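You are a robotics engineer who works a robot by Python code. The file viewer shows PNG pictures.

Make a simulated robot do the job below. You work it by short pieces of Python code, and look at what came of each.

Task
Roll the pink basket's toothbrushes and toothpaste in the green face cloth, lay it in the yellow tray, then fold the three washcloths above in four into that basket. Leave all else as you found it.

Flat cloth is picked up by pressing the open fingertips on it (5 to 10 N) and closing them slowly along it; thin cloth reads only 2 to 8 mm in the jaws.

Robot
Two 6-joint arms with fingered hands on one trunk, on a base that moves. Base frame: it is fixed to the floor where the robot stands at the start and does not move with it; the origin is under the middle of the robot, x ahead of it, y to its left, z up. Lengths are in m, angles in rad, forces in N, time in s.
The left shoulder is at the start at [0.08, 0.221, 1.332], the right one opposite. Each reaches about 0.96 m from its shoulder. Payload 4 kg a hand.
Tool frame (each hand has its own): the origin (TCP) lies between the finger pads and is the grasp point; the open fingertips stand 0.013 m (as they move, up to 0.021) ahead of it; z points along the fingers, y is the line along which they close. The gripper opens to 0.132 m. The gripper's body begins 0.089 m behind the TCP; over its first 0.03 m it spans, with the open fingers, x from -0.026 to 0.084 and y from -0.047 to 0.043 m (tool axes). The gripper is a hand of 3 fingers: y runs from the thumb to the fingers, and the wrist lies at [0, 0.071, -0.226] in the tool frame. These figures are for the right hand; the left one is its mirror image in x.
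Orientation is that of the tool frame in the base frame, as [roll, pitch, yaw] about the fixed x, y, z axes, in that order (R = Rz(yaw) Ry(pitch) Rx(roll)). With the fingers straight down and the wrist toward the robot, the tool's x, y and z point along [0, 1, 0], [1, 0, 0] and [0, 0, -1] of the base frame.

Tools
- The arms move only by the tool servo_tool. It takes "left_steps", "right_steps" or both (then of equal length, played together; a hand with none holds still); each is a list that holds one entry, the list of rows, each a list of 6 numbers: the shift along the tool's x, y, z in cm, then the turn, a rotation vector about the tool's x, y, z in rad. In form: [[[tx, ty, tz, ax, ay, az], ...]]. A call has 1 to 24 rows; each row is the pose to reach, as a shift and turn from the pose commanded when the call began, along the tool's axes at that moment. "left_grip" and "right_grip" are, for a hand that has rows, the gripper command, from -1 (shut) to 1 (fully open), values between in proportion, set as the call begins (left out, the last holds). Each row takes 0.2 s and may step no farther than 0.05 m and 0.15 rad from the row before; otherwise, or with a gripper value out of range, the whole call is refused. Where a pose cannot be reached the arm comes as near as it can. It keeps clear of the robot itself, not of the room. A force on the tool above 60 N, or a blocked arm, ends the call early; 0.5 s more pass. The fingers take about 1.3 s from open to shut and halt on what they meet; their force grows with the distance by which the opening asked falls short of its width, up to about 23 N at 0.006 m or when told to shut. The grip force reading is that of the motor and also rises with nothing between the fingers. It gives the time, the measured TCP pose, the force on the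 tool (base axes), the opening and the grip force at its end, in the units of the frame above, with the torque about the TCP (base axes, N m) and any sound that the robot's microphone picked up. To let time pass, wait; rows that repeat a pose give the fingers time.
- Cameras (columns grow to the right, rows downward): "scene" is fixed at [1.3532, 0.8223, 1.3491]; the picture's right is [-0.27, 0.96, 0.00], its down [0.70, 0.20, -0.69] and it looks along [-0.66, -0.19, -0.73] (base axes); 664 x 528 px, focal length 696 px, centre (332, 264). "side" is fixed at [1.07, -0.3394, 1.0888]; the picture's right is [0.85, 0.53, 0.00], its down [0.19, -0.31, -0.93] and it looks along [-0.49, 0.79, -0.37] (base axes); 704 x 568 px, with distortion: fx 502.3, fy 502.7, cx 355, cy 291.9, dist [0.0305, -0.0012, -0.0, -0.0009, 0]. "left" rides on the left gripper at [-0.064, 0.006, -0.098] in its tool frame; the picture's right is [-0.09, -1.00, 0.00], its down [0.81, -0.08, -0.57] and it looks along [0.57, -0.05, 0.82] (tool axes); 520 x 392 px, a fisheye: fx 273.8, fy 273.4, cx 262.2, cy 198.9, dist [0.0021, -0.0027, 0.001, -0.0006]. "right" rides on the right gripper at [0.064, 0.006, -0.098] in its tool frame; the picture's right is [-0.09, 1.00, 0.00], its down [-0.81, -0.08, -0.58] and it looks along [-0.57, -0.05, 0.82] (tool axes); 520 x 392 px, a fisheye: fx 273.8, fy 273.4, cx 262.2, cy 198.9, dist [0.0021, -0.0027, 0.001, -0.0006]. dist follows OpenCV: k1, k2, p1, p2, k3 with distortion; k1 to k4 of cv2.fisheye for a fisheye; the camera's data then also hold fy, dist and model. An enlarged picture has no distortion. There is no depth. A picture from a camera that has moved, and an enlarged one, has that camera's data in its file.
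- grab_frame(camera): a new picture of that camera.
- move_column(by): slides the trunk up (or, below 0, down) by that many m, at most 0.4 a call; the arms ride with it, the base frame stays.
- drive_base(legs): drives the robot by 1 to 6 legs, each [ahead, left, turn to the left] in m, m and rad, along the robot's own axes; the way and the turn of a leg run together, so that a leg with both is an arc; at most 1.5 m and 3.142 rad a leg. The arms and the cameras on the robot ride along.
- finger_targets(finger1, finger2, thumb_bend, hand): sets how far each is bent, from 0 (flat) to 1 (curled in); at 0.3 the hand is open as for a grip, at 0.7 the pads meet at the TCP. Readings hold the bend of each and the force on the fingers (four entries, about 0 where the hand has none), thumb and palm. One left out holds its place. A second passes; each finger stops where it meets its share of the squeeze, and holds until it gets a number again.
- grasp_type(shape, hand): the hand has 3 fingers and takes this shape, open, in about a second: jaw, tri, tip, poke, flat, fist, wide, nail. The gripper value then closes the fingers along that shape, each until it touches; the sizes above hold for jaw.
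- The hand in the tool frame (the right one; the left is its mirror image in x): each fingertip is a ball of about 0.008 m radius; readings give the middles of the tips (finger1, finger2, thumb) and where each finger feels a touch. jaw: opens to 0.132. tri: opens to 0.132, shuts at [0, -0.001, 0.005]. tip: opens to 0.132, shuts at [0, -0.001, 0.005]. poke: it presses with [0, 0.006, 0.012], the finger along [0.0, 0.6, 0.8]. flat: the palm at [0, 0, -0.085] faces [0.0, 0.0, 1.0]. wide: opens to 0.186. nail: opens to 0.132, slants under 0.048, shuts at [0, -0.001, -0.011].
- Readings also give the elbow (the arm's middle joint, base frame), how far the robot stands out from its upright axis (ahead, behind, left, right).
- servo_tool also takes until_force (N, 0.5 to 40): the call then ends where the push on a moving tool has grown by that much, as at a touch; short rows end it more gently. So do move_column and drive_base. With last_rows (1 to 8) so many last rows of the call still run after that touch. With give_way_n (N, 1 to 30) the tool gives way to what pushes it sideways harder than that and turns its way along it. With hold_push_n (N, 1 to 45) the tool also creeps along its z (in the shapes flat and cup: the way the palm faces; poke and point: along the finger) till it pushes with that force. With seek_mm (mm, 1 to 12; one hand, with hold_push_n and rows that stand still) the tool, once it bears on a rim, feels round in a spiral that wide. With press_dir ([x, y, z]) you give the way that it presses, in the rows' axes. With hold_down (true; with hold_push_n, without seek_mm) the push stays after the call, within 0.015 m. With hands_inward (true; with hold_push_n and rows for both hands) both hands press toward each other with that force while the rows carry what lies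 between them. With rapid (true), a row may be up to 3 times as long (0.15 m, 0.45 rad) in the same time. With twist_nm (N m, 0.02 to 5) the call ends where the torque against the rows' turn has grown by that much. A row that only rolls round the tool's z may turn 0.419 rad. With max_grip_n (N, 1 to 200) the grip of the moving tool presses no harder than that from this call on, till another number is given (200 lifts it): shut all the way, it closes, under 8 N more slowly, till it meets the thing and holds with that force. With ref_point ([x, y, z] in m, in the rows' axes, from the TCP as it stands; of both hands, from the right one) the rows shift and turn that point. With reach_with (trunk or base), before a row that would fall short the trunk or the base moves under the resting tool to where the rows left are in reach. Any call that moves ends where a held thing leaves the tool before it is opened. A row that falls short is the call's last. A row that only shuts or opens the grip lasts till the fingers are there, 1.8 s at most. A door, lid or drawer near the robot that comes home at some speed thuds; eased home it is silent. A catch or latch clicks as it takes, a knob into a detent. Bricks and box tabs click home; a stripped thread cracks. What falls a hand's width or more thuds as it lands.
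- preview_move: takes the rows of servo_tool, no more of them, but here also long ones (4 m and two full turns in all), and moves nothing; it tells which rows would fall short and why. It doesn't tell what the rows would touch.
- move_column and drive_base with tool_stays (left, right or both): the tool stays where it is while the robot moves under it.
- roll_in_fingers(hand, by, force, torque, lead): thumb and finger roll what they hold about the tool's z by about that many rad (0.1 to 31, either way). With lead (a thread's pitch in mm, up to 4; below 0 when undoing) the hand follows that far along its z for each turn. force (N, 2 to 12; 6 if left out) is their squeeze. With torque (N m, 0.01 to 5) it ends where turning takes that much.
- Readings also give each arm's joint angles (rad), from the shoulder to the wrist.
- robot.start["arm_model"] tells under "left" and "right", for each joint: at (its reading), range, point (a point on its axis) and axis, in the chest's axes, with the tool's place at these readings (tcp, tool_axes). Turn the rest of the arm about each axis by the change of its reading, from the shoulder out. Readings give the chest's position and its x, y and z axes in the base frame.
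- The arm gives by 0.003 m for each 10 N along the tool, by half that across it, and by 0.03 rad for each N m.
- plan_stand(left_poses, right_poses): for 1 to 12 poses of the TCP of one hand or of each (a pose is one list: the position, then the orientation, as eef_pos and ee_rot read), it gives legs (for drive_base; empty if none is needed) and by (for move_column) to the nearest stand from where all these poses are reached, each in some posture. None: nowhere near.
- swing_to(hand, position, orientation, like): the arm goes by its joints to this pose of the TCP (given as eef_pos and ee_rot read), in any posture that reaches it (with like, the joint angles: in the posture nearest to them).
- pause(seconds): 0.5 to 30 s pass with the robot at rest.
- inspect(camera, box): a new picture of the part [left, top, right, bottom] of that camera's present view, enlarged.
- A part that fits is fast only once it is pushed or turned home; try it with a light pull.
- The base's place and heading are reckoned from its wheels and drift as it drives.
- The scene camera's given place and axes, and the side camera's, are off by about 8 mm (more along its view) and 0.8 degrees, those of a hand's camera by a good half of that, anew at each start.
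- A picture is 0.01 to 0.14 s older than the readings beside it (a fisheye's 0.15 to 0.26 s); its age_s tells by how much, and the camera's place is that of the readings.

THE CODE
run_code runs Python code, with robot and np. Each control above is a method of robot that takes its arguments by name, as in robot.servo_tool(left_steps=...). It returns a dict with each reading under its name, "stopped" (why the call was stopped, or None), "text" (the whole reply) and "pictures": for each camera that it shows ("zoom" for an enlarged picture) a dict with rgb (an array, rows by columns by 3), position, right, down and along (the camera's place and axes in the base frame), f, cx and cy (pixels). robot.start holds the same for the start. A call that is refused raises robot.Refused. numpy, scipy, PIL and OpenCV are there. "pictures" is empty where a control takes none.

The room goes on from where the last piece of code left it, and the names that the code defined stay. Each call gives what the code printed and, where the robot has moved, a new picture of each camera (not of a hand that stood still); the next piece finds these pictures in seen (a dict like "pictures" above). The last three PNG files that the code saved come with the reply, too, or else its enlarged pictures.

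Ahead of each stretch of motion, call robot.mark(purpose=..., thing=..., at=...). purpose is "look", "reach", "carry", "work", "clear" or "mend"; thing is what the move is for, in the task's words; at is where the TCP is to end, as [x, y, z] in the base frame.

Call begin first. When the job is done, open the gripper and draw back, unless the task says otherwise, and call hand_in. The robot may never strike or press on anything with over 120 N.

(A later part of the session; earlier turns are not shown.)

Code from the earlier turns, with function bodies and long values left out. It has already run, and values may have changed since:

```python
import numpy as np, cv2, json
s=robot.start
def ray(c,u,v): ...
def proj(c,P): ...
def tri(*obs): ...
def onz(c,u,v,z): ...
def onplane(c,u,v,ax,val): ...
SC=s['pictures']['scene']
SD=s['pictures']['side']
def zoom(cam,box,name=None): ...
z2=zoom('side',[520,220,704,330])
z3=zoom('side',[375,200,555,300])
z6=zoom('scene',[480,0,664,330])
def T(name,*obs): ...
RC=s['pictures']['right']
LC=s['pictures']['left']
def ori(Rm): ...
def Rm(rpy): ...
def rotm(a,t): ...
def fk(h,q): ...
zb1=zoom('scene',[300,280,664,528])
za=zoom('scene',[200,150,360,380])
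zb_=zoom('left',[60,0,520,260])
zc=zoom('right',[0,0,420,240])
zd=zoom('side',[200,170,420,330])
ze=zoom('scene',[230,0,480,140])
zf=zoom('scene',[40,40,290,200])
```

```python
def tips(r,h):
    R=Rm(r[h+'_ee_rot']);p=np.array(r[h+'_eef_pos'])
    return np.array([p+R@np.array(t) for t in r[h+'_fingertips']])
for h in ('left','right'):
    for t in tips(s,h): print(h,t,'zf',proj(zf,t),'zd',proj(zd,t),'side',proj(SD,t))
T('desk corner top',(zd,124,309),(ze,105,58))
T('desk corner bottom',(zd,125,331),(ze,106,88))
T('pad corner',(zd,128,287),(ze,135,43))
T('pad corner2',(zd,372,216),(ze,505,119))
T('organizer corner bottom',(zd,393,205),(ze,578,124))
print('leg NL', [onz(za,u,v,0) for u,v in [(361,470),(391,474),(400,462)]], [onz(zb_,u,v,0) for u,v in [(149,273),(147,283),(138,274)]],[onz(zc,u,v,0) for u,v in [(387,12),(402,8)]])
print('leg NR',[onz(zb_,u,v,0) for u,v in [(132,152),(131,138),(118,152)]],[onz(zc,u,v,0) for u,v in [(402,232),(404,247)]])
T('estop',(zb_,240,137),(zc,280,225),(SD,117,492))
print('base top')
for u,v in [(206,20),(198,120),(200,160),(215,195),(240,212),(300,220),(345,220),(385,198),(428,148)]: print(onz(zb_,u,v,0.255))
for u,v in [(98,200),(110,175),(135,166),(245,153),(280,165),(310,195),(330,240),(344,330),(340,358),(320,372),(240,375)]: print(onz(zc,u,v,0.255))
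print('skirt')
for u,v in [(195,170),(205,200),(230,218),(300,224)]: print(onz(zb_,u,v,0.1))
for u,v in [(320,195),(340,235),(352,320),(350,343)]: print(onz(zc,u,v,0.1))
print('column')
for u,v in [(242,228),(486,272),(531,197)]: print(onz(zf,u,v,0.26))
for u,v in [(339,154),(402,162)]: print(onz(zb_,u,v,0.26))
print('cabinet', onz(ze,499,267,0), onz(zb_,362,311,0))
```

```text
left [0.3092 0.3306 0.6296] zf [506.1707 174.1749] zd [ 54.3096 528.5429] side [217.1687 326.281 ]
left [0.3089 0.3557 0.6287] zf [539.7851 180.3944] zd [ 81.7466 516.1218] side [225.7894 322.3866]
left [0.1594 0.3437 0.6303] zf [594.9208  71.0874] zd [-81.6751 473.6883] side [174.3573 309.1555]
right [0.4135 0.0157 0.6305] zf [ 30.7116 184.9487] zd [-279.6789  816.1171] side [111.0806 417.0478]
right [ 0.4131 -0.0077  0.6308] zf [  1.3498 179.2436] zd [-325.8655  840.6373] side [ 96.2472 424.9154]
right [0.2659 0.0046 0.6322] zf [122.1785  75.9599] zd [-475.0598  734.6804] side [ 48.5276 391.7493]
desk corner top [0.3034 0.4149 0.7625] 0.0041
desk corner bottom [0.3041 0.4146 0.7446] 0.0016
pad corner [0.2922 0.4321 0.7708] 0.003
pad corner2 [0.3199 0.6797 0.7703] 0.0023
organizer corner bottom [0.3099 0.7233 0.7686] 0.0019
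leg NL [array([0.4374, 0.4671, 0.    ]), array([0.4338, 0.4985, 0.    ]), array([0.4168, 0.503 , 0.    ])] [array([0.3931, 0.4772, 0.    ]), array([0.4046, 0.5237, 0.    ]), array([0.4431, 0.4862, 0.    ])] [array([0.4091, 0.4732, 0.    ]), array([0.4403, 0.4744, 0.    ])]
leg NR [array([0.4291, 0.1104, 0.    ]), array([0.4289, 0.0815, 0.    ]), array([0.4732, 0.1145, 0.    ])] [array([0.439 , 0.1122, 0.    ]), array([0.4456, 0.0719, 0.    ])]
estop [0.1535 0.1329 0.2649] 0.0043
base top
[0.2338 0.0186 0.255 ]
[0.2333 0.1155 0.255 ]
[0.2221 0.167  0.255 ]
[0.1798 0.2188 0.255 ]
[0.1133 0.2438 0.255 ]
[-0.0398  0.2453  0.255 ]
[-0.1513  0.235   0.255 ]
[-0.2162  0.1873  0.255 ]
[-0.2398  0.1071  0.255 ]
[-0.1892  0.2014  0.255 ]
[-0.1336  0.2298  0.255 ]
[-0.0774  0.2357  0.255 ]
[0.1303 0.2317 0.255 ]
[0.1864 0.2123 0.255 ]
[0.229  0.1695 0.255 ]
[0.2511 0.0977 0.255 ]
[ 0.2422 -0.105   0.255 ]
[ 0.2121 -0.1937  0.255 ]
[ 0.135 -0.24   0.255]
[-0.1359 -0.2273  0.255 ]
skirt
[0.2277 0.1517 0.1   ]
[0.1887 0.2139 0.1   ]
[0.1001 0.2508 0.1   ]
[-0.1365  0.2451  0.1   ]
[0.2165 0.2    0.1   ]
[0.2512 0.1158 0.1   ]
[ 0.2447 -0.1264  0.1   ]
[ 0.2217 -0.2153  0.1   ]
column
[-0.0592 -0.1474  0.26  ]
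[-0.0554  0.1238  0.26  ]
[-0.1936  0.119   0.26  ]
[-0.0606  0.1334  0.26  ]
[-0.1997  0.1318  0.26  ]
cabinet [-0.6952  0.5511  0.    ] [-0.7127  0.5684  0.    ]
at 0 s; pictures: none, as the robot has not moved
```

```python
lib=r'''
import numpy as np
from scipy.spatial.transform import Rotation as Rot
def Rz(t): c,s=np.cos(t),np.sin(t);return np.array([[c,-s,0],[s,c,0],[0,0,1.]])
def Ry(t): c,s=np.cos(t),np.sin(t);return np.array([[c,0,s],[0,1.,0],[-s,0,c]])
def Rx(t): c,s=np.cos(t),np.sin(t);return np.array([[1.,0,0],[0,c,-s],[0,s,c]])
UP=np.array([0.0385,0,-0.3748]);FO=np.array([-0.0376,0,-0.342])
R0=np.array([[0,0.7653,0.6437],[1,0,0],[0,0.6437,-0.7653]]);R0=Rot.from_matrix(R0).as_matrix()
WT=np.array([0,0.0707,-0.2257])
LIM=np.array([[-1.8675,1.8675],[-1.15192,2.16421],[-1,1],[0.03491,2.56563],[-2.86234,2.86234],[-2.00713,2.00713],[-3.00197,3.00197]])
def wrap(a): return (a+np.pi)%(2*np.pi)-np.pi
L1=np.linalg.norm(UP);L2=np.linalg.norm(FO);A1=np.arctan2(UP[0],-UP[2]);A2=np.arctan2(FO[0],-FO[2])
def shoulder(h,st):
    sg=1 if h=='left' else -1
    return np.array([st[0],st[1],st[3]])+Rz(st[2])@np.array([0.0795,sg*0.2208,0])
def ik(h,st,p,R):
    """st=(x,y,heading,chest z). returns list of (q,margin,elbow,wrist)"""
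    sg=1 if h=='left' else -1
    S=shoulder(h,st);B=Rz(st[2]);W=np.array(p)+R@WT
    w=B.T@(W-S);d=np.linalg.norm(w);out=[]
    if d>L1+L2-1e-4 or d<0.1: return out
    e=np.arccos(np.clip((d*d-L1*L1-L2*L2)/(2*L1*L2),-1,1))
    for back in (0,1):
        y=np.arctan2(w[1],w[0]);r=np.hypot(w[0],w[1])
        if back: y=wrap(y+np.pi);r=-r
        a=np.arctan2(r,-w[2])
        for es in (1,-1):
            ee=e*es
            au=a-np.arctan2(L2*np.sin(ee),L1+L2*np.cos(ee))
            q2=au-A1;q4=ee+A1-A2
            Rf=Rz(y)@Ry(-(q2+q4))
            M=Rf.T@B.T@R@R0.T
            for fl in (1,-1):
                b=fl*np.arccos(np.clip(M[2,2],-1,1))
                a5=np.arctan2(M[1,2]*fl,M[0,2]*fl);a7=np.arctan2(M[2,1]*fl,-M[2,0]*fl)
                q=np.array([sg*y,q2,0,q4,sg*a5,-b,sg*a7])
                m=np.minimum(q-LIM[:,0],LIM[:,1]-q).min()
                if m>0:
                    E=S+B@Rz(y)@Ry(-q2)@UP
                    out.append((q,m,E,W))
    return out
def frame(z,y):
    z=np.array(z,float);z/=np.linalg.norm(z);y=np.array(y,float);y=y-z*(y@z);y/=np.linalg.norm(y)
    return np.column_stack([np.cross(y,z),y,z])
WA=np.radians(-5.4);U=np.array([np.cos(WA),np.sin(WA),0]);V=np.array([-np.sin(WA),np.cos(WA),0]);Z=np.array([0,0,1.])
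TA=np.radians(4.9);TX=np.array([np.cos(TA),np.sin(TA),0]);TY=np.array([-np.sin(TA),np.cos(TA),0])
def box(o,ang,lo,hi): return (np.array([o[0],o[1],0.]),Rz(ang),np.array(lo,float),np.array(hi,float))
ENV={'desk':box((0.305,0.418),WA,(-0.82,0,0.742),(0,0.62,0.775)),
 'organizer':box((0.31,0.727),WA,(-0.40,0,0.76),(0,0.26,0.82)),
 'bottles':box((0.305,0.418),WA,(-0.82,0.25,0.76),(-0.42,0.62,0.9)),
 'window':box((0.305,0.418),WA,(-1.2,0.57,0.5),(-0.02,0.7,2.2)),
 'wall':box((0.83,1.003),WA,(-3,0,0),(3,0.3,3)),
 'table':box((0.423,0.052),TA,(0,0,0.43),(0.5,0.485,0.506)),
 'legNL':box((0.42,0.492),TA,(-0.02,-0.02,0),(0.02,0.02,0.5)),
 'legNR':box((0.455,0.094),TA,(-0.02,-0.02,0),(0.02,0.02,0.5)),
 'counter':box((1.088,0.665),WA,(0,-1.5,0),(0.6,0,0.825)),
 'trayshelf':box((0.40,0.897),WA,(0,0,0.68),(0.42,0.15,0.737)),
 'basket':box((0.853,0.748),WA,(0,0,0.67),(0.245,0.25,0.755)),
 'rail':box((0.931,0.933),WA,(-0.56,-0.012,1.028),(0.35,0.012,1.052)),
}
def bdist(b,P):
    o,R,lo,hi=b;L=(np.atleast_2d(P)-o)@R
    d=np.maximum(lo-L,L-hi)
    return np.linalg.norm(np.maximum(d,0),axis=1)+np.minimum(d.max(axis=1),0)
def seg(a,b,n): return np.linspace(a,b,n)
def arm_spheres(h,st,E,W,p,R):
    S=shoulder(h,st);sx=1 if h=='right' else -1
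    P=[seg(S,E,8),E[None],seg(E,W,10),W[None]];r=[np.full(8,0.055),[0.07],np.full(10,0.048),[0.06]]
    T=np.array([[0,0.045,-0.19],[0,0.02,-0.155],[0,0,-0.115],[sx*0.064,0.006,-0.1]])
    P.append(p+T@R.T);r.append([0.045,0.047,0.045,0.027])
    return np.vstack(P),np.concatenate(r)
def clear(P,r,skip=()):
    best=(9,None)
    for k,b in ENV.items():
        if k in skip: continue
        d=(bdist(b,P)-r).min()
        if d<best[0]: best=(d,k)
    return best
_t=np.linspace(0,np.pi/2,7)
BASEO=np.vstack([np.column_stack([sx*(0.125+0.125*np.cos(_t)),sy*(0.125+0.125*np.sin(_t))]) for sx in(1,-1) for sy in(1,-1)]+[np.column_stack([np.full(9,sx*0.25),np.linspace(-.125,.125,9)])[:,::k] for sx in (1,-1) for k in (1,-1)])
COLO=np.vstack([np.column_stack([np.linspace(-0.2,-0.05,5),np.full(5,sy*0.125)]) for sy in (1,-1)]+[np.column_stack([np.full(9,x),np.linspace(-.125,.125,9)]) for x in (-0.2,-0.05)])
def base_clear(st):
    B=Rz(st[2]);o=np.array([st[0],st[1],0])
    Pb=np.column_stack([BASEO,np.full(len(BASEO),0.15)])@B.T+o
    d1=min(bdist(ENV[k],Pb).min() for k in('legNL','legNR'))
    Pc=np.column_stack([COLO,np.full(len(COLO),0.76)])@B.T+o
    d2=bdist(ENV['desk'],Pc).min()
    return d1,d2
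'''
open('lib.py','w').write(lib);exec(lib)
st0=(s['chest position'][0],s['chest position'][1],0,s['chest position'][2])
for h in('left','right'):
    for q,m,E,W in ik(h,st0,s[h+'_eef_pos'],Rm(s[h+'_ee_rot'])): print(h,q,m,E)
tube=np.array([1.005,0.85,0.715])
for hd in range(-40,121,10):
    best={}
    for x in np.arange(0,0.3,0.005):
        for y in np.arange(0.1,0.55,0.005):
            st=(x,y,np.radians(hd),1.0)
            h='left' if hd<35 else 'right'
            d=np.linalg.norm((shoulder(h,st)-tube)[:2])
            if d<best.get('d',9):
                c=base_clear(st)
                if min(c)>0.025: best=dict(d=d,x=x,y=y,h=h,L=shoulder('left',st)[:2],R=shoulder('right',st)[:2])
    print(hd,{k:(np.round(v,3) if k!='h' else v) for k,v in best.items()})
```

```text
left [ 0.4949 -0.2982  0.      1.6735 -0.3445 -1.9912 -0.5373] 0.01590244142096653 [0.017  0.1871 0.9631]
left [ 0.4949 -0.2982  0.      1.6735  2.7971  1.9912  2.6043] 0.01590244142096653 [0.017  0.1871 0.9631]
right [-0.597   0.0831  0.      1.2993  0.4033 -1.9611  0.6408] 0.046030570466303544 [ 0.1389 -0.1807  0.9624]
right [-0.597   0.0831  0.      1.2993 -2.7383  1.9611 -2.5008] 0.046030570466303544 [ 0.1389 -0.1807  0.9624]
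-40 {'d': np.float64(0.753), 'x': np.float64(0.295), 'y': np.float64(0.175), 'h': 'left', 'L': array([0.498, 0.293]), 'R': array([ 0.214, -0.045])}
-30 {'d': np.float64(0.732), 'x': np.float64(0.295), 'y': np.float64(0.195), 'h': 'left', 'L': array([0.474, 0.346]), 'R': array([ 0.253, -0.036])}
-20 {'d': np.float64(0.718), 'x': np.float64(0.295), 'y': np.float64(0.22), 'h': 'left', 'L': array([0.445, 0.4  ]), 'R': array([ 0.294, -0.015])}
-10 {'d': np.float64(0.737), 'x': np.float64(0.295), 'y': np.float64(0.21), 'h': 'left', 'L': array([0.412, 0.414]), 'R': array([ 0.335, -0.021])}
0 {'d': np.float64(0.766), 'x': np.float64(0.295), 'y': np.float64(0.195), 'h': 'left', 'L': array([0.374, 0.416]), 'R': array([ 0.374, -0.026])}
10 {'d': np.float64(0.804), 'x': np.float64(0.295), 'y': np.float64(0.175), 'h': 'left', 'L': array([0.335, 0.406]), 'R': array([ 0.412, -0.029])}
20 {'d': np.float64(0.844), 'x': np.float64(0.295), 'y': np.float64(0.16), 'h': 'left', 'L': array([0.294, 0.395]), 'R': array([ 0.445, -0.02 ])}
30 {'d': np.float64(0.878), 'x': np.float64(0.295), 'y': np.float64(0.165), 'h': 'left', 'L': array([0.253, 0.396]), 'R': array([0.474, 0.014])}
40 {'d': np.float64(0.899), 'x': np.float64(0.145), 'y': np.float64(0.355), 'h': 'right', 'L': array([0.064, 0.575]), 'R': array([0.348, 0.237])}
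50 {'d': np.float64(0.758), 'x': np.float64(0.28), 'y': np.float64(0.365), 'h': 'right', 'L': array([0.162, 0.568]), 'R': array([0.5  , 0.284])}
60 {'d': np.float64(0.711), 'x': np.float64(0.275), 'y': np.float64(0.385), 'h': 'right', 'L': array([0.124, 0.564]), 'R': array([0.506, 0.343])}
70 {'d': np.float64(0.648), 'x': np.float64(0.295), 'y': np.float64(0.41), 'h': 'right', 'L': array([0.115, 0.56 ]), 'R': array([0.53 , 0.409])}
80 {'d': np.float64(0.611), 'x': np.float64(0.295), 'y': np.float64(0.43), 'h': 'right', 'L': array([0.091, 0.547]), 'R': array([0.526, 0.47 ])}
90 {'d': np.float64(0.59), 'x': np.float64(0.295), 'y': np.float64(0.44), 'h': 'right', 'L': array([0.074, 0.52 ]), 'R': array([0.516, 0.52 ])}
100 {'d': np.float64(0.585), 'x': np.float64(0.295), 'y': np.float64(0.44), 'h': 'right', 'L': array([0.064, 0.48 ]), 'R': array([0.499, 0.557])}
110 {'d': np.float64(0.59), 'x': np.float64(0.295), 'y': np.float64(0.44), 'h': 'right', 'L': array([0.06 , 0.439]), 'R': array([0.475, 0.59 ])}
120 {'d': np.float64(0.604), 'x': np.float64(0.295), 'y': np.float64(0.44), 'h': 'right', 'L': array([0.064, 0.398]), 'R': array([0.446, 0.619])}
at 0 s; pictures: none, as the robot has not moved
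```

```python
lib+=r'''
def _corners(b):
    o,R,lo,hi=b
    return np.array([[x,y,0] for x in(lo[0],hi[0]) for y in (lo[1],hi[1])])@R.T+o
LEGC=np.vstack([_corners(ENV['legNL']),_corners(ENV['legNR'])])
def base_clear(st):
    B=Rz(st[2]);o=np.array([st[0],st[1],0])
    L=((LEGC-o)@B)[:,:2];d=np.abs(L)-0.125
    d1=(np.linalg.norm(np.maximum(d,0),axis=1)+np.minimum(d.max(axis=1),0)-0.125).min()
    Pc=np.column_stack([COLO,np.full(len(COLO),0.76)])@B.T+o
    d2=bdist(ENV['desk'],Pc).min()
    return d1,d2
'''
open('lib.py','w').write(lib);exec(lib)
for hd in range(-40,121,10):
    best={}
    for x in np.arange(0,0.3,0.005):
        for y in np.arange(0.1,0.55,0.005):
            st=(x,y,np.radians(hd),1.0)
            h='left' if hd<35 else 'right'
            d=np.linalg.norm((shoulder(h,st)-tube)[:2])
            if d<best.get('d',9):
                c=base_clear(st)
                if min(c)>0.025: best=dict(d=d,x=x,y=y,h=h,L=shoulder('left',st)[:2],R=shoulder('right',st)[:2])
    print(hd,{k:(np.round(v,3).tolist() if k!='h' else v) for k,v in best.items()})
for name,kw in [('tube L',dict(left_poses=[[1.0,0.84,0.72]+ori(frame([0.3,0.1,-1],-U))])),('tube R',dict(right_poses=[[1.0,0.84,0.72]+ori(frame([0.1,0.1,-1],-U))])),
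   ('brush R',dict(right_poses=[[0.88,0.84,0.72]+ori(frame([0.,0.1,-1],-U))])),('brush L',dict(left_poses=[[0.88,0.84,0.72]+ori(frame([0.,0.1,-1],-U))])),
   ('table',dict(left_poses=[[0.6,0.47,0.51]+ori(frame([0,0,-1],[-1,0.3,0]))],right_poses=[[0.6,0.27,0.51]+ori(frame([0,0,-1],[-1,0.3,0]))]))]:
    try:
        r=robot.plan_stand(**kw); print(name,r['text'])
    except Exception as e: print(name,'ERR',e)
```

```text
-40 {'d': 0.86, 'x': 0.135, 'y': 0.19, 'h': 'left', 'L': [0.338, 0.308], 'R': [0.054, -0.03]}
-30 {'d': 0.825, 'x': 0.165, 'y': 0.205, 'h': 'left', 'L': [0.344, 0.356], 'R': [0.123, -0.026]}
-20 {'d': 0.805, 'x': 0.18, 'y': 0.23, 'h': 'left', 'L': [0.33, 0.41], 'R': [0.179, -0.005]}
-10 {'d': 0.821, 'x': 0.175, 'y': 0.24, 'h': 'left', 'L': [0.292, 0.444], 'R': [0.215, 0.009]}
0 {'d': 0.857, 'x': 0.155, 'y': 0.255, 'h': 'left', 'L': [0.234, 0.476], 'R': [0.234, 0.034]}
10 {'d': 0.876, 'x': 0.155, 'y': 0.285, 'h': 'left', 'L': [0.195, 0.516], 'R': [0.272, 0.081]}
20 {'d': 0.893, 'x': 0.17, 'y': 0.3, 'h': 'left', 'L': [0.169, 0.535], 'R': [0.32, 0.12]}
30 {'d': 0.92, 'x': 0.185, 'y': 0.295, 'h': 'left', 'L': [0.143, 0.526], 'R': [0.364, 0.144]}
40 {'d': 0.905, 'x': 0.16, 'y': 0.33, 'h': 'right', 'L': [0.079, 0.55], 'R': [0.363, 0.212]}
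50 {'d': 0.875, 'x': 0.2, 'y': 0.28, 'h': 'right', 'L': [0.082, 0.483], 'R': [0.42, 0.199]}
60 {'d': 0.848, 'x': 0.08, 'y': 0.405, 'h': 'right', 'L': [-0.071, 0.584], 'R': [0.311, 0.363]}
70 {'d': 0.804, 'x': 0.085, 'y': 0.43, 'h': 'right', 'L': [-0.095, 0.58], 'R': [0.32, 0.429]}
80 {'d': 0.76, 'x': 0.105, 'y': 0.45, 'h': 'right', 'L': [-0.099, 0.567], 'R': [0.336, 0.49]}
90 {'d': 0.74, 'x': 0.12, 'y': 0.445, 'h': 'right', 'L': [-0.101, 0.525], 'R': [0.341, 0.525]}
100 {'d': 0.741, 'x': 0.13, 'y': 0.42, 'h': 'right', 'L': [-0.101, 0.46], 'R': [0.334, 0.537]}
110 {'d': 0.754, 'x': 0.14, 'y': 0.385, 'h': 'right', 'L': [-0.095, 0.384], 'R': [0.32, 0.535]}
120 {'d': 0.767, 'x': 0.185, 'y': 0.295, 'h': 'right', 'L': [-0.046, 0.253], 'R': [0.336, 0.474]}
tube L legs: None
by: None
tube R legs: None
by: None
brush R legs: [[0.075, 0.45, 0.0], [0.0, 0.0, 1.571]]
by: -0.4
brush L legs: None
by: None
table legs: [[0.075, 0.15, 0.0]]
by: -0.4
at 0 s; pictures: scene, side
```

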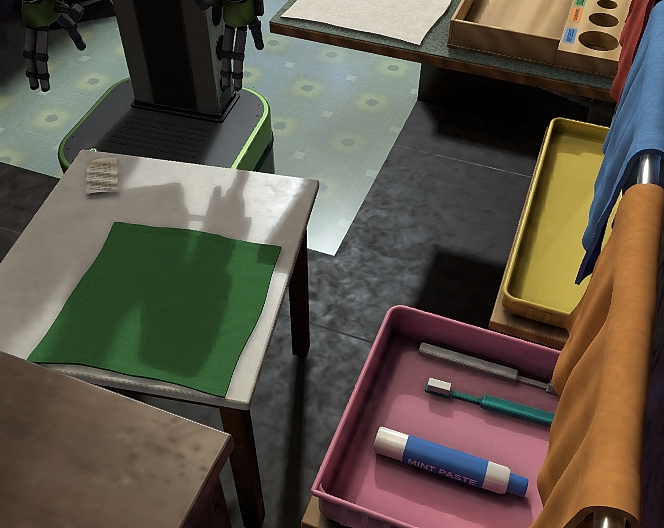

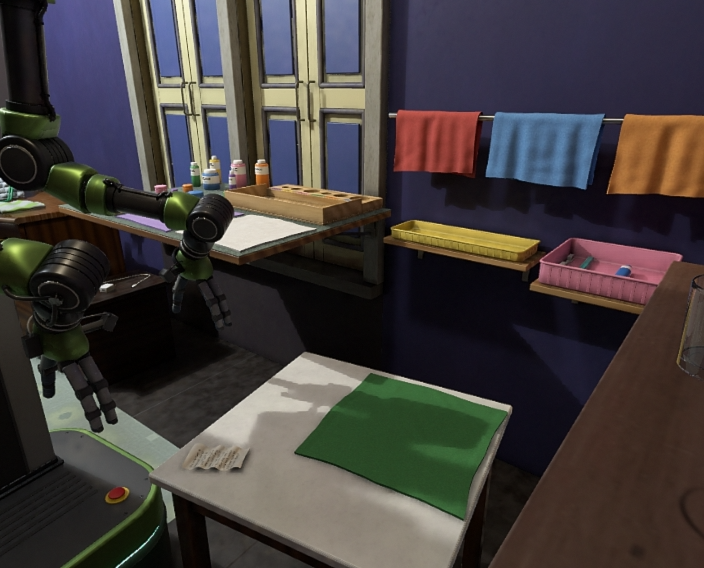

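```python
lib2=r'''
from scipy.interpolate import PchipInterpolator, CubicSpline
from scipy.ndimage import gaussian_filter1d
class G: pass
def upd(r):
    if 'left_eef_pos' in r:
        G.r=r
    return r
def pose(h): return np.array(G.r[h+'_eef_pos'],float),Rot.from_euler('xyz',G.r[h+'_ee_rot']).as_matrix()
def stand():
    c=G.r['chest position'];b=G.r['robot x, y, heading'];return (c[0],c[1],b[2],c[2])
def qnow(h): return np.array(G.r[h+'_joint angles'],float)
def hand(j,tilt=0,lean=0):
    """jaw heading j (deg; direction from fingers to thumb), tilt: tips toward the thumb side, lean: tips toward the left of j"""
    a=np.radians(j)
    R=frame([0,0,-1],[-1,0,0])
    return Rz(a)@Rx(np.radians(lean))@Ry(-np.radians(tilt))@R
def dense(wps,n=60):
    P=[];Q=[]
    for (p0,R0_),(p1,R1_) in zip(wps[:-1],wps[1:]):
        rv=Rot.from_matrix(R0_.T@R1_).as_rotvec()
        for t in np.linspace(0,1,n,endpoint=False):
            P.append(np.array(p0)*(1-t)+np.array(p1)*t);Q.append(Rot.from_matrix(R0_@Rot.from_rotvec(rv*t).as_matrix()).as_quat())
    P.append(np.array(wps[-1][0],float));Q.append(Rot.from_matrix(wps[-1][1]).as_quat())
    P=np.array(P);Q=np.array(Q)
    for i in range(1,len(Q)):
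        if Q[i]@Q[i-1]<0: Q[i]=-Q[i]
    return P,Q
def plan(W,v=0.04,w=0.13,smooth=0.6,ease=True,n=None):
    """W: {hand:[(p,R),...]} with equally many waypoints (start included). returns {hand:[(p,R)...]} rows"""
    D={h:dense(x) for h,x in W.items()}
    c=0
    for P,Q in D.values():
        dp=np.linalg.norm(np.diff(P,axis=0),axis=1)/v
        da=2*np.arccos(np.clip(np.abs((Q[1:]*Q[:-1]).sum(1)),0,1))/w
        c=np.maximum(c,np.maximum(dp,da))
    t=np.concatenate([[0],np.cumsum(c+1e-6)]);Tt=t[-1]
    m=max(int(Tt*10),20);tt=np.linspace(0,Tt,m)
    N=n or max(int(np.ceil(Tt+(1.5 if ease else 0))),1)
    k=np.ones(N)
    if ease and N>=4: k[0]=0.5;k[-1]=0.35;k[-2]=0.75
    u=np.cumsum(k)/k.sum()*Tt
    out={}
    for h,(P,Q) in D.items():
        X=np.column_stack([np.interp(tt,t,col) for col in np.hstack([P,Q]).T])
        if smooth>0:
            sg=smooth*m/max(Tt,1e-6);pad=min(m-1,int(4*sg)+1)
            Xp=np.vstack([2*X[0]-X[pad:0:-1],X,2*X[-1]-X[-2:-pad-2:-1]])
            X=gaussian_filter1d(Xp,sg,axis=0,mode='nearest')[pad:pad+m]
        Y=np.column_stack([np.interp(u,tt,col) for col in X.T]);Y[-1]=np.r_[P[-1],Q[-1]]
        out[h]=[(y[:3],Rot.from_quat(y[3:]).as_matrix()) for y in Y]
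    return out
def torows(base,L):
    p0,R0_=base;rows=[];prev=np.zeros(3)
    for p,R in L:
        rv=Rot.from_matrix(R0_.T@R).as_rotvec();a=np.linalg.norm(rv)
        if a>1e-6:
            alt=rv*(a-2*np.pi)/a
            if np.linalg.norm(alt-prev)<np.linalg.norm(rv-prev): rv=alt
        prev=rv
        rows.append([float(x) for x in np.r_[100*R0_.T@(p-p0),rv]])
    return rows
def track(h,L,st=None,q=None,skip=(),verbose=False):
    st=st or stand();q=qnow(h) if q is None else q
    worst=(9,None,-1);mm=9;mj=0;S=[];qs=[]
    for i,(p,R) in enumerate(L):
        sol=ik(h,st,p,R)
        if not sol: return dict(ok=False,why='no ik at row %d'%i,q=q,S=S,qs=qs)
        qq,m,E,Wp=min(sol,key=lambda x:np.abs(x[0]-q).max())
        mj=max(mj,np.abs(qq-q).max());q=qq;mm=min(mm,m);qs.append(q)
        P,r=arm_spheres(h,st,E,Wp,p,R);S.append((P,r));c=clear(P,r,skip)
        if verbose: print(i,p,q,round(c[0],3),c[1])
        if c[0]<worst[0]: worst=(round(float(c[0]),3),c[1],i)
    return dict(ok=mj<0.7,clear=worst,margin=round(float(mm),3),jump=round(float(mj),2),q=q,S=S,qs=qs)
def armarm(a,b):
    return (np.linalg.norm(a[0][:,None]-b[0][None],axis=2)-a[1][:,None]-b[1][None]).min()
def check(Pl,st=None,q=None,**kw):
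    res={h:track(h,L,st,(q or {}).get(h),**kw) for h,L in Pl.items()}
    for h,t in res.items(): print(h,len(Pl[h]),'rows',{k:v for k,v in t.items() if k not in('S','qs')})
    if st is None:
        for h in('left','right'):
            if h not in res: res[h]=track(h,[pose(h)])
    if len(res)==2 and res['left']['S'] and res['right']['S']:
        a,b=res['left']['S'],res['right']['S'];n=max(len(a),len(b))
        print(' arm-arm',round(min(armarm(a[min(i,len(a)-1)],b[min(i,len(b)-1)]) for i in range(n)),3))
    return res
G.cmd={}
def cur(h): return G.cmd.get(h) or pose(h)
def brief(r,hs=('left','right')):
    print('t',r.get('time_s'),'stopped:',r.get('stopped'),'chest',r.get('chest position'))
    for h in hs:
        print(' ',h,r[h+'_eef_pos'],'F',r[h+'_ft_force'],'w',r[h+'_width'],'g',r[h+'_grip_force'],'q',r[h+'_joint angles'])
    known=('left_','right_','time_s','trunk','robot x','stands','chest')
    for l in r['text'].split('\n'):
        if not l.startswith(known) and l.strip(): print('  |',l)
def run(Pl,grip={},quiet=False,**kw):
    N=len(next(iter(Pl.values())));k=int(np.ceil(N/24));cuts=np.linspace(0,N,k+1).astype(int)
    for a,b in zip(cuts[:-1],cuts[1:]):
        args=dict(kw)
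        for h,L in Pl.items():
            args[h+'_steps']=[torows(cur(h),L[a:b])]
            if h in grip and a==0: args[h+'_grip']=float(grip[h])
        r=upd(robot.servo_tool(**args));bad=False
        for h,L in Pl.items():
            p,R=pose(h);e=np.linalg.norm(p-L[b-1][0]);ea=Rot.from_matrix(R.T@L[b-1][1]).magnitude()
            special=any(x in kw for x in('until_force','hold_push_n','give_way_n'))
            G.cmd[h]=L[b-1] if (not r['stopped'] and not special and e<0.004 and ea<0.02) else None
            if not quiet: print(' ',h,'miss',np.round(p-L[b-1][0],4),round(ea,3))
            if not special and (e>0.015 or ea>0.08): bad=True
        if r['stopped'] or bad: break
    if not quiet: brief(r,list(Pl))
    return r
def preview(Pl):
    N=len(next(iter(Pl.values())));idx=np.unique(np.linspace(0,N-1,min(N,24)).astype(int))
    r=robot.preview_move(**{h+'_steps':[torows(cur(h),[L[i] for i in idx])] for h,L in Pl.items()});print('preview:',r['text'][:900]);return r
def go(left=None,right=None,**kw):
    W={}
    if left is not None: W['left']=[cur('left')]+list(left)
    if right is not None: W['right']=[cur('right')]+list(right)
    return plan(W,**kw)
def gw(width): return float(np.clip(width/0.066-1,-1,1))
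def moved(r):
    upd(r);G.cmd={};brief(r);print(r['robot x, y, heading']);return r
def A(*x): return np.array(x,float)
'''
open('lib2.py','w').write(lib2);exec(lib2);upd(s)
SB=(0.175,0.23,np.radians(-18),1.10)
print(base_clear(SB),shoulder('left',SB),shoulder('right',SB))
def show(h,st,p,R,name=''):
    sol=ik(h,st,p,R)
    S=shoulder(h,st);d=np.linalg.norm(np.array(p)+R@WT-S)
    print(name,'d=%.3f'%d,'' if sol else 'NONE')
    for q,m,E,W in sol:
        P,r=arm_spheres(h,st,E,W,np.array(p),R);c=clear(P,r);print('   ',q,round(m,2),round(c[0],3),c[1])
for zs in (1.05,1.12):
    st=SB[:3]+(zs,);print('z',zs)
    show('left',st,A(0.93,0.89,0.712),hand(-4,0,12),'teal')
    show('left',st,A(0.885,0.86,0.712),hand(-4,0,10),'grey')
    show('left',st,A(1.005,0.85,0.718),hand(-4,15,15),'tube')
    show('left',st,A(0.795,0.375,0.52),hand(184,-20,12),'place brush')
    show('left',st,A(0.75,0.375,0.53),hand(184,-20,15),'place tube')
```

```text
(np.float64(0.032115948683517304), np.float64(0.03378148655513391)) [0.3188 0.4154 1.1   ] [ 0.1824 -0.0046  1.1   ]
z 1.05
teal d=0.700 
    [ 0.9921  1.0689  0.      0.6967  0.3624 -1.1326  2.2705] 0.66 0.024 basket
    [ 0.9921  1.0689  0.      0.6967 -2.7792  1.1326 -0.8711] 0.08 0.024 basket
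grey d=0.652 
    [ 1.0085  0.8695  0.      1.0956  0.3667 -1.3445  2.3463] 0.66 0.025 basket
    [ 1.0085  0.8695  0.      1.0956 -2.7748  1.3445 -0.7952] 0.09 0.025 basket
tube d=0.694 
    [ 0.9279  1.0075  0.      0.7556  0.5334 -0.9147  2.1834] 0.72 0.025 basket
    [ 0.9279  1.0075  0.      0.7556 -2.6082  0.9147 -0.9582] 0.25 0.025 basket
place brush d=0.550 NONE
place tube d=0.509 NONE
z 1.12
teal d=0.715 
    [ 0.9921  1.0804  0.      0.4696  0.4111 -0.9328  2.1759] 0.43 0.024 basket
    [ 0.9921  1.0804  0.      0.4696 -2.7305  0.9328 -0.9657] 0.13 0.024 basket
grey d=0.668 
    [ 1.0085  0.8184  0.      0.9851  0.3852 -1.1941  2.2843] 0.72 0.025 basket
    [ 1.0085  0.8184  0.      0.9851 -2.7563  1.1941 -0.8573] 0.11 0.025 basket
tube d=0.712 
    [ 0.9279  1.0184  0.      0.5302  0.6439 -0.7357  2.0213] 0.5 0.025 basket
    [ 0.9279  1.0184  0.      0.5302 -2.4977  0.7357 -1.1202] 0.36 0.025 basket
place brush d=0.591 
    [ 0.3311  0.2167  0.      1.4312  0.235  -1.9846  0.0739] 0.02 0.061 desk
place tube d=0.552 NONE
at 0 s; pictures: none, as the robot has not moved
```

```python
zg=zoom('scene',[410,325,570,435])
zh=zoom('side',[545,240,645,290])
for zs in (1.08,1.12):
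    st=SB[:3]+(zs,);print('z',zs)
    for tl in (-25,-35,-45):
        show('left',st,A(0.795,0.375,0.525),hand(184,tl,12),'place brush %d'%tl)
        show('left',st,A(0.75,0.375,0.53),hand(184,tl,15),'place tube')
    for tl in (0,-15,-25):
        show('left',st,A(0.795,0.375,0.52),hand(4,tl,12),'B place brush %d'%tl)
```

```text
z 1.08
place brush -25 d=0.549 NONE
place tube d=0.511 NONE
place brush -35 d=0.523 
    [ 0.3175  0.0563  0.      1.7334  0.2235 -1.8589  0.1135] 0.15 0.01 desk
place tube d=0.487 
    [ 0.3501 -0.0632  0.      1.8724  0.2772 -1.8802  0.0977] 0.13 -0.028 desk
place brush -45 d=0.505 
    [ 0.3015 -0.0473  0.      1.8038  0.2013 -1.6499  0.1182] 0.36 -0.023 desk
place tube d=0.471 
    [ 0.3332 -0.1682  0.      1.9311  0.2569 -1.6575  0.0981] 0.35 -0.051 desk
B place brush 0 d=0.539 
    [ 0.0925  0.1018  0.      1.665  -0.3797 -1.1438 -2.8802] 0.12 0.025 desk
    [0.0925 0.1018 0.     1.665  2.7619 1.1438 0.2614] 0.1 0.025 desk
B place brush -15 d=0.580 
    [ 0.1246  0.2641  0.      1.4828 -0.3012 -1.369  -2.925 ] 0.08 0.068 desk
    [0.1246 0.2641 0.     1.4828 2.8403 1.369  0.2166] 0.02 0.068 desk
B place brush -25 d=0.615 
    [ 0.1457  0.3779  0.      1.3124 -0.2605 -1.4795 -2.9349] 0.07 0.071 table
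z 1.12
place brush -25 d=0.573 
    [ 0.3278  0.1594  0.      1.5158  0.2312 -1.9234  0.0814] 0.08 0.041 desk
place tube d=0.538 
    [ 0.3594  0.0366  0.      1.6716  0.2806 -1.9596  0.0637] 0.05 -0.004 desk
place brush -35 d=0.549 
    [ 0.3175  0.0508  0.      1.6233  0.2175 -1.7462  0.0875] 0.26 0.001 desk
place tube d=0.515 
    [ 0.3501 -0.0707  0.      1.7636  0.269  -1.7682  0.0653] 0.24 -0.044 desk
place brush -45 d=0.533 
    [ 0.3015 -0.0492  0.      1.6895  0.2008 -1.536   0.095 ] 0.47 -0.036 desk
place tube d=0.501 
    [ 0.3332 -0.1708  0.      1.8172  0.256  -1.5448  0.0686] 0.46 -0.066 desk
B place brush 0 d=0.565 
    [ 0.0925  0.0987  0.      1.5524 -0.4028 -1.0369 -2.8304] 0.17 0.019 desk
    [0.0925 0.0987 0.     1.5524 2.7388 1.0369 0.3112] 0.12 0.019 desk
B place brush -15 d=0.604 
    [ 0.1246  0.2631  0.      1.3678 -0.3104 -1.2585 -2.8889] 0.11 0.078 table
    [0.1246 0.2631 0.     1.3678 2.8312 1.2585 0.2527] 0.03 0.078 table
B place brush -25 d=0.637 
    [ 0.1457  0.3841  0.      1.1867 -0.2651 -1.364  -2.9035] 0.1 0.071 table
at 0 s; pictures: 033_zoom.png, 034_zoom.png
```

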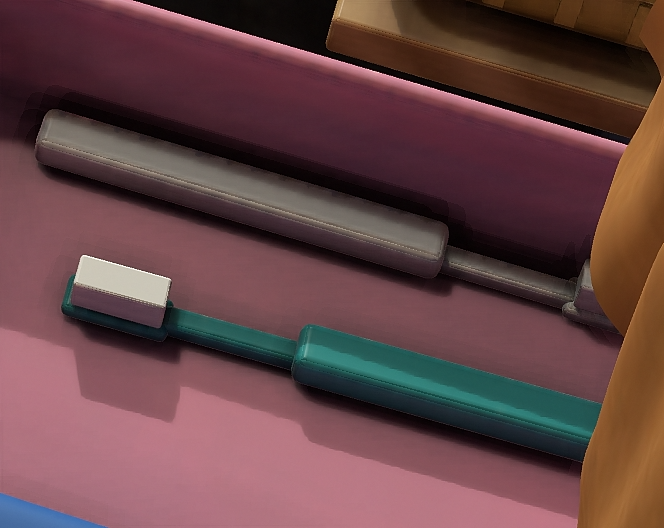

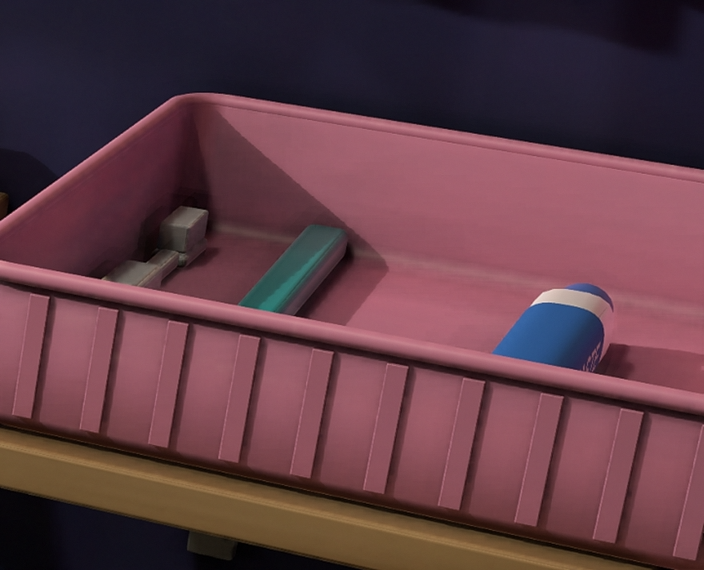

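```python
zi=zoom('right',[260,60,520,392])
zj=zoom('right',[0,200,400,392])
print(onz(RC,447,121,0),onz(RC,370,292,0),onz(RC,390,282,0),onz(RC,225,308,0),onz(RC,20,268,0))
```

```text
[ 0.9204 -0.1947  0.    ] [ 0.7723 -1.0513  0.    ] [ 0.8651 -0.9906  0.    ] [ 0.0523 -1.0913  0.    ] [-1.2674 -0.8366 -0.    ]
at 0 s; pictures: 035_zoom.png, 036_zoom.png
```

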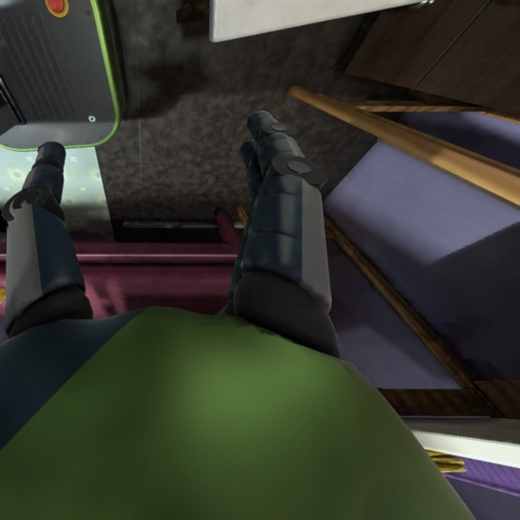

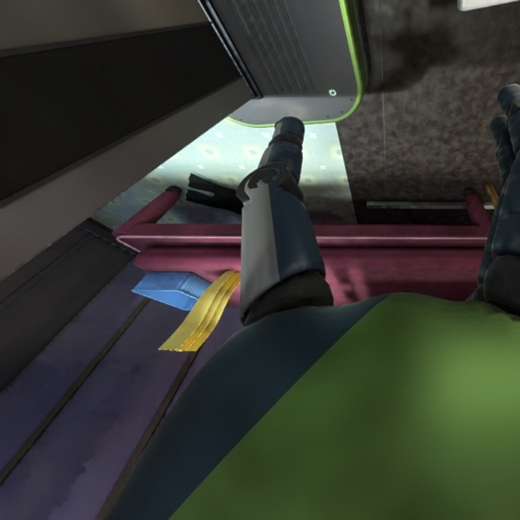

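```python
lib3=r'''
ENV['rack']=box((0.78,-0.17),0,(0,-1,0),(0.4,0,1.3))
def fk2(h,st,q):
    sg=1 if h=='left' else -1
    S=shoulder(h,st);B=Rz(st[2])@Rz(sg*q[0])
    E=S+B@Ry(-q[1])@UP;Rf=B@Ry(-(q[1]+q[3]));W=E+Rf@FO
    R=Rf@Rz(sg*q[4])@Ry(-q[5])@Rz(sg*q[6])@R0
    return W-R@WT,R,E,W
def jpath(h,st,q0,q1,n=20,verbose=True):
    worst=(9,None)
    for t in np.linspace(0,1,n):
        q=q0*(1-t)+q1*t;p,R,E,W=fk2(h,st,q);P,r=arm_spheres(h,st,E,W,p,R)
        P=np.vstack([P,p+np.array([[0,.07,0],[0,-.07,0]])@R.T]);r=np.r_[r,0.02,0.02]
        c=clear(P,r)
        if c[0]<worst[0]: worst=c
        if verbose: print('%.2f'%t,p,'z',R[:,2].round(2),round(c[0],3),c[1])
    print('worst',worst)
def pick(h,st,p,R,post):
    sol=ik(h,st,p,R)
    sol=[x for x in sol if (abs(x[0][4])<np.pi/2)==(post=='A') and x[0][3]>0.2]
    return sol[0][0] if sol else None
def carry(stA,stB,p,R):
    Rr=Rz(stB[2]-stA[2]);a=np.array([stA[0],stA[1],stA[3]]);b=np.array([stB[0],stB[1],stB[3]])
    return b+Rr@(np.array(p)-a),Rr@R
'''
open('lib3.py','w').write(lib3);exec(lib3)
SB=(0.175,0.23,np.radians(-18),1.09)
st=stand()
pL,RL=carry(SB,st,A(0.86,0.66,0.86),hand(-12,15,15))
qL=pick('left',st,pL,RL,'B');print(pL,qL)
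jpath('left',st,qnow('left'),qL,12)
pR,RR=carry(SB,st,A(0.58,0.02,0.70),hand(-25,10,0))
print(pR);show('right',st,pR,RR)
qR=pick('right',st,pR,RR,'A')
jpath('right',st,qnow('right'),qR,8)
print('swing basket->table')
qa=pick('left',SB,A(0.93,0.70,0.84),hand(-8,15,15),'B');qb=pick('left',SB,A(0.78,0.375,0.60),hand(8,-15,12),'A');print(qa,qb)
jpath('left',SB,qa,qb,10)
```

```text
[0.5194 0.6228 1.1027] [ 0.8109  0.5695  0.      1.9578 -2.7086  1.6078 -0.6104]
0.00 [0.2362 0.3447 0.6356] z [ 0. -0. -1.] 0.032 desk
0.09 [0.3291 0.4576 0.6719] z [ 0.27  0.33 -0.9 ] -0.044 desk
0.18 [0.4168 0.5501 0.7546] z [ 0.51  0.54 -0.67] 0.018 desk
0.27 [0.4923 0.6063 0.8644] z [ 0.71  0.6  -0.37] 0.095 desk
0.36 [0.5532 0.6219 0.9763] z [ 0.85  0.52 -0.12] 0.166 desk
0.45 [0.6    0.6057 1.0676] z [0.94 0.34 0.  ] 0.181 desk
0.55 [0.6337 0.5749 1.1246] z [ 0.99  0.15 -0.02] 0.173 desk
0.64 [0.6533 0.5489 1.1453] z [ 0.98  0.03 -0.17] 0.168 desk
0.73 [0.6553 0.5422 1.1386] z [ 0.92  0.   -0.4 ] 0.168 desk
0.82 [0.6349 0.5585 1.1198] z [ 0.77  0.07 -0.64] 0.172 desk
0.91 [0.5889 0.5905 1.1043] z [ 0.53  0.19 -0.83] 0.181 desk
1.00 [0.5194 0.6228 1.1027] z [ 0.23  0.28 -0.93] 0.195 desk
worst (np.float64(-0.044010035062372735), 'desk')
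[ 0.4522 -0.0726  0.9427]
 d=0.356 
    [-0.5459 -0.0375  0.      2.3238 -0.4953 -1.5375 -2.6548] 0.24 0.317 rack
    [-0.5459 -0.0375  0.      2.3238  2.6463  1.5375  0.4868] 0.22 0.317 rack
0.00 [0.3418 0.0069 0.6374] z [ 0.  0. -1.] 0.119 table
0.14 [0.3904 0.0476 0.6736] z [ 0.17  0.29 -0.94] 0.16 table
0.29 [0.4182 0.0764 0.7232] z [ 0.2   0.52 -0.83] 0.168 table
0.43 [0.4278 0.0869 0.7735] z [ 0.13  0.64 -0.76] 0.203 table
0.57 [0.4284 0.0759 0.8168] z [ 0.03  0.63 -0.77] 0.251 table
0.71 [0.4301 0.0435 0.8538] z [-0.02  0.51 -0.86] 0.306 table
0.86 [ 0.4388 -0.0077  0.8923] z [ 0.03  0.28 -0.96] 0.288 rack
1.00 [ 0.4522 -0.0726  0.9427] z [ 0.17 -0.02 -0.98] 0.254 rack
worst (np.float64(0.11940880218423498), 'table')
swing basket->table
[ 0.7973  0.6849  0.      1.6477 -2.7705  1.4074 -0.6363] [ 0.1193  0.2661  0.      1.6868 -0.3226 -1.5872 -2.9193]
0.00 [0.93 0.7  0.84] z [ 0.29  0.21 -0.93] 0.055 basket
0.11 [1.0095 0.6324 0.8804] z [ 0.65  0.15 -0.74] 0.076 counter
0.22 [1.0517 0.575  0.9358] z [ 0.88  0.08 -0.46] 0.064 counter
0.33 [1.0624 0.5486 0.9797] z [ 0.97  0.11 -0.21] 0.077 counter
0.44 [1.056  0.5518 0.9854] z [ 0.96  0.24 -0.1 ] 0.078 counter
0.56 [1.0418 0.5625 0.9393] z [ 0.9   0.39 -0.21] 0.048 counter
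0.67 [1.016  0.5536 0.8493] z [ 0.75  0.45 -0.48] 0.066 counter
0.78 [0.9667 0.5113 0.7422] z [ 0.5   0.39 -0.78] 0.044 counter
0.89 [0.886  0.4437 0.651 ] z [ 0.13  0.25 -0.96] 0.086 desk
1.00 [0.78  0.375 0.6  ] z [-0.28  0.16 -0.94] 0.056 table
worst (np.float64(0.04399819572824108), 'counter')
at 0 s; pictures: none, as the robot has not moved
```

```python
for zs in (1.14,1.16,1.18):
    st=SB[:3]+(zs,);print('== z',zs)
    def sh(p,R,n):
        q=pick('left',st,p,R,'A');d=np.linalg.norm(p+R@WT-shoulder('left',st))
        if q is None: print(n,'NONE',round(d,3));return
        _,_,E,W=fk2('left',st,q);P,r=arm_spheres('left',st,E,W,p,R);print(n,round(d,3),q,[ (k,round(float((bdist(ENV[k],P)-r).min()),3)) for k in ('desk','basket','rail')])
    sh(A(0.93,0.89,0.712),hand(-4,6,13),'teal')
    sh(A(0.885,0.86,0.712),hand(-4,0,10),'grey')
    sh(A(1.005,0.85,0.718),hand(-4,20,20),'tube20/20')
    sh(A(1.005,0.85,0.718),hand(-4,28,18),'tube28/18')
    sh(A(1.005,0.85,0.718),hand(-4,12,30),'tube12/30')
    for tl in (-12,-20):
        sh(A(0.79,0.375,0.52),hand(184,tl,12),'place brush %d'%tl)
        sh(A(0.79,0.375,0.58),hand(184,tl,12),' above')
        sh(A(0.74,0.375,0.53),hand(184,tl,18),'place tube')
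    sh(A(0.87,0.55,0.76),hand(-90,0,15),'mid')
    sh(A(0.82,0.44,0.64),hand(-140,-15,15),'mid2')
```

```text
== z 1.14
teal 0.706 [ 1.0135  0.9612  0.      0.6218  0.5171 -0.9049  2.096 ] [('desk', 0.235), ('basket', 0.023), ('rail', 0.073)]
grey 0.674 [ 1.0085  0.8109  0.      0.9408  0.3936 -1.1462  2.2629] [('desk', 0.192), ('basket', 0.025), ('rail', 0.081)]
tube20/20 0.703 [ 0.9294  0.9021  0.      0.6522  0.7398 -0.6653  1.8758] [('desk', 0.233), ('basket', 0.02), ('rail', 0.127)]
tube28/18 0.7 [ 0.969   0.8545  0.      0.6889  1.0072 -0.6753  1.6756] [('desk', 0.212), ('basket', 0.015), ('rail', 0.133)]
tube12/30 0.701 [ 0.8572  0.8918  0.      0.6775  0.3638 -0.6045  2.0759] [('desk', 0.238), ('basket', 0.015), ('rail', 0.155)]
place brush -12 NONE 0.626
 above NONE 0.591
place tube NONE 0.585
place brush -20 0.6 [ 0.3313  0.2059  0.      1.3875  0.2298 -1.9316  0.0601] [('desk', 0.058), ('basket', 0.274), ('rail', 0.502)]
 above NONE 0.563
place tube 0.56 [ 0.3921  0.0651  0.      1.5751  0.3201 -1.9895  0.015 ] [('desk', 0.006), ('basket', 0.267), ('rail', 0.502)]
mid NONE 0.558
mid2 NONE 0.548
== z 1.16
teal 0.712 [ 1.0135  0.9817  0.      0.5226  0.5508 -0.8372  2.0437] [('desk', 0.254), ('basket', 0.023), ('rail', 0.073)]
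grey 0.68 [ 1.0085  0.8073  0.      0.8894  0.4039 -1.0954  2.2392] [('desk', 0.201), ('basket', 0.025), ('rail', 0.081)]
tube20/20 0.711 [ 0.9294  0.9253  0.      0.548   0.8167 -0.6076  1.7802] [('desk', 0.251), ('basket', 0.02), ('rail', 0.127)]
tube28/18 0.708 [ 0.969   0.8771  0.      0.5865  1.0974 -0.6357  1.5619] [('desk', 0.229), ('basket', 0.015), ('rail', 0.133)]
tube12/30 0.709 [ 0.8572  0.9113  0.      0.5809  0.4093 -0.5331  2.022 ] [('desk', 0.258), ('basket', 0.015), ('rail', 0.155)]
place brush -12 0.639 [ 0.3345  0.3133  0.      1.1769  0.2262 -1.9713  0.0342] [('desk', 0.1), ('basket', 0.266), ('rail', 0.499)]
 above NONE 0.602
place tube NONE 0.598
place brush -20 0.613 [ 0.3313  0.2127  0.      1.3198  0.225  -1.8723  0.0456] [('desk', 0.063), ('basket', 0.274), ('rail', 0.501)]
 above NONE 0.575
place tube 0.574 [ 0.3921  0.0689  0.      1.5124  0.3125 -1.9335 -0.0048] [('desk', 0.008), ('basket', 0.267), ('rail', 0.502)]
mid 0.564 [ 0.7089  0.5029  0.      1.5581  0.8231 -1.9879  1.4584] [('desk', 0.147), ('basket', 0.185), ('rail', 0.254)]
mid2 NONE 0.558
== z 1.18
teal 0.719 [ 1.0135  1.0366  0.      0.3524  0.6138 -0.7409  1.9545] [('desk', 0.285), ('basket', 0.023), ('rail', 0.073)]
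grey 0.687 [ 1.0085  0.8084  0.      0.8291  0.4169 -1.0412  2.2122] [('desk', 0.213), ('basket', 0.025), ('rail', 0.081)]
tube20/20 0.718 [ 0.9294  0.9814  0.      0.3763  0.9565 -0.5343  1.6143] [('desk', 0.281), ('basket', 0.02), ('rail', 0.127)]
tube28/18 0.717 [ 0.969   0.9255  0.      0.4314  1.2367 -0.5936  1.3916] [('desk', 0.257), ('basket', 0.015), ('rail', 0.133)]
tube12/30 0.716 [ 0.8572  0.9542  0.      0.4365  0.4928 -0.4417  1.9275] [('desk', 0.284), ('basket', 0.015), ('rail', 0.155)]
place brush -12 0.652 [ 0.3345  0.3281  0.      1.0958  0.2205 -1.9066  0.0184] [('desk', 0.111), ('basket', 0.266), ('rail', 0.497)]
 above NONE 0.614
place tube 0.612 [ 0.3909  0.17    0.      1.3257  0.2995 -1.9911 -0.0326] [('desk', 0.051), ('basket', 0.254), ('rail', 0.498)]
place brush -20 0.627 [ 0.3313  0.2235  0.      1.2461  0.2212 -1.811   0.0312] [('desk', 0.072), ('basket', 0.274), ('rail', 0.5)]
 above 0.587 [ 0.3313  0.2026  0.      1.45    0.2354 -1.9893  0.0749] [('desk', 0.064), ('basket', 0.278), ('rail', 0.494)]
place tube 0.588 [ 0.3921  0.076   0.      1.4452  0.3062 -1.8763 -0.0242] [('desk', 0.017), ('basket', 0.267), ('rail', 0.501)]
mid 0.571 [ 0.7089  0.4838  0.      1.5277  0.8078 -1.9539  1.4192] [('desk', 0.148), ('basket', 0.185), ('rail', 0.254)]
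mid2 NONE 0.569
at 0 s; pictures: none, as the robot has not moved
```

```python
st=stand();SBH=SB[:3]+(st[3],)
pL,RL=carry(SBH,st,A(0.87,0.68,0.86),hand(-10,8,12))
pR,RR=carry(SBH,st,A(0.60,0.03,0.69),hand(-22,5,0))
print(pL,pR)
Pl=go(left=[(A(0.41,0.33,0.68),hand(232,0,12)),(A(0.53,0.46,0.79),hand(300,5,16)),(pL,RL)],
      right=[(A(0.40,-0.01,0.645),hand(232,0,10)),(A(0.44,-0.04,0.665),hand(295,3,8)),(pR,RR)],w=0.135)
res=check(Pl);preview(Pl)
qL=res['left']['q'];qR=res['right']['q']
for t in np.linspace(0,1,8):
    s2=(SB[0]*t,SB[1]*t,SB[2]*min(1,t/0.6),st[3]);out=[]
    for h,q in(('left',qL),('right',qR)):
        p,R,E,W=fk2(h,s2,q);out.append(clear(*arm_spheres(h,s2,E,W,p,R)))
    print(round(t,2),np.round(base_clear(s2),3),out)
for zs in (1.33,1.2,1.08):
    show('left',SB[:3]+(zs,),A(0.87,0.68,0.86),hand(-10,8,12));show('right',SB[:3]+(zs,),A(0.60,0.03,0.69),hand(-22,5,0))
```

```text
[0.5226 0.6449 0.86  ] [ 0.4681 -0.0568  0.69  ]
left 26 rows {'ok': False, 'why': 'no ik at row 0', 'q': array([ 0.497, -0.295,  0.   ,  1.676, -0.342, -1.993, -0.539])}
right 26 rows {'ok': False, 'why': 'no ik at row 1', 'q': array([-0.604 ,  0.0974,  0.    ,  1.2849,  0.3599, -1.9823,  0.5886])}
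preview: left hand would fall short: row 1, 2, 3, 4, 5, 6, 7, 8, 9, 10, 11, 12, 13, 14, 15, 16, 17, 18, 19, 20, 21, 22, 23, 24 (row 1: joint 5 at its end (1 is at the shoulder); short by 0.005 m and 0.017 rad; another posture of the arm reaches the last pose; with reach_with the robot looks for a place from which the rows are in reach)
right hand would fall short: row 3, 4, 5, 6, 7, 8, 9, 10, 11, 12, 13 (row 3: joint 5 at its end (1 is at the shoulder); short by 0.009 m and 0.14 rad; another posture of the arm reaches the last pose; with reach_with the robot looks for a place from which the rows are in reach)
left fingertips at the last pose, as now bent (base frame): [[0.447, 0.649, 0.848], [0.45, 0.626, 0.843], [0.595, 0.654, 0.867]]
right fingertips at the last pose, as now bent (base frame): [[0.394, -0.064, 0.679], [0.395, -0.04, 0.679], [0.543, -0.062, 0.693]]
0.0 [0.183 0.325] [(np.float64(0.03380929302140419), 'desk'), (np.float64(0.21549521177132216), 'table')]
0.14 [0.151 0.286] [(np.float64(0.01693272570529461), 'desk'), (np.float64(0.207711261446776), 'table')]
0.29 [0.122 0.239] [(np.float64(0.010603426256850304), 'desk'), (np.float64(0.20364089796197757), 'table')]
0.43 [0.096 0.19 ] [(np.float64(0.038755888507535544), 'desk'), (np.float64(0.20231072049531712), 'table')]
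0.57 [0.074 0.142] [(np.float64(0.07850838858222788), 'desk'), (np.float64(0.20117603572913584), 'table')]
0.71 [0.059 0.104] [(np.float64(0.10348976105409301), 'desk'), (np.float64(0.20044955496317612), 'table')]
0.86 [0.046 0.069] [(np.float64(0.1090710061589611), 'desk'), (np.float64(0.20044955496317612), 'table')]
1.0 [0.032 0.034] [(np.float64(0.11400605729601242), 'desk'), (np.float64(0.20044955496317612), 'table')]
 d=0.567 
    [ 0.8074  0.36    0.      1.5436  0.3978 -1.1375  2.3583] 0.64 0.183 rail
    [ 0.8074  0.36    0.      1.5436 -2.7438  1.1375 -0.7833] 0.12 0.183 rail
 d=0.542 
    [-0.5159 -0.1028  0.      1.6533 -0.5133 -0.922  -2.3752] 0.63 0.233 rack
    [-0.5159 -0.1028  0.      1.6533  2.6282  0.922   0.7664] 0.23 0.233 rack
 d=0.520 
    [ 0.8074  0.4922  0.      1.7424  0.3622 -1.4454  2.4856] 0.52 0.151 desk
    [ 0.8074  0.4922  0.      1.7424 -2.7794  1.4454 -0.656 ] 0.08 0.151 desk
 d=0.448 
    [-0.5159 -0.0819  0.      2.013  -0.4232 -1.2628 -2.5678] 0.43 0.233 rack
    [-0.5159 -0.0819  0.      2.013   2.7184  1.2628  0.5738] 0.14 0.233 rack
 d=0.504 
    [ 0.8074  0.695   0.      1.8082  0.3622 -1.6966  2.5805] 0.31 0.155 desk
    [ 0.8074  0.695   0.      1.8082 -2.7793  1.6966 -0.5611] 0.08 0.155 desk
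 d=0.382 
    [-0.5159  0.0612  0.      2.241  -0.4023 -1.6034 -2.7174] 0.28 0.205 table
    [-0.5159  0.0612  0.      2.241   2.7393  1.6034  0.4242] 0.12 0.205 table
at 0 s; pictures: scene, side
```

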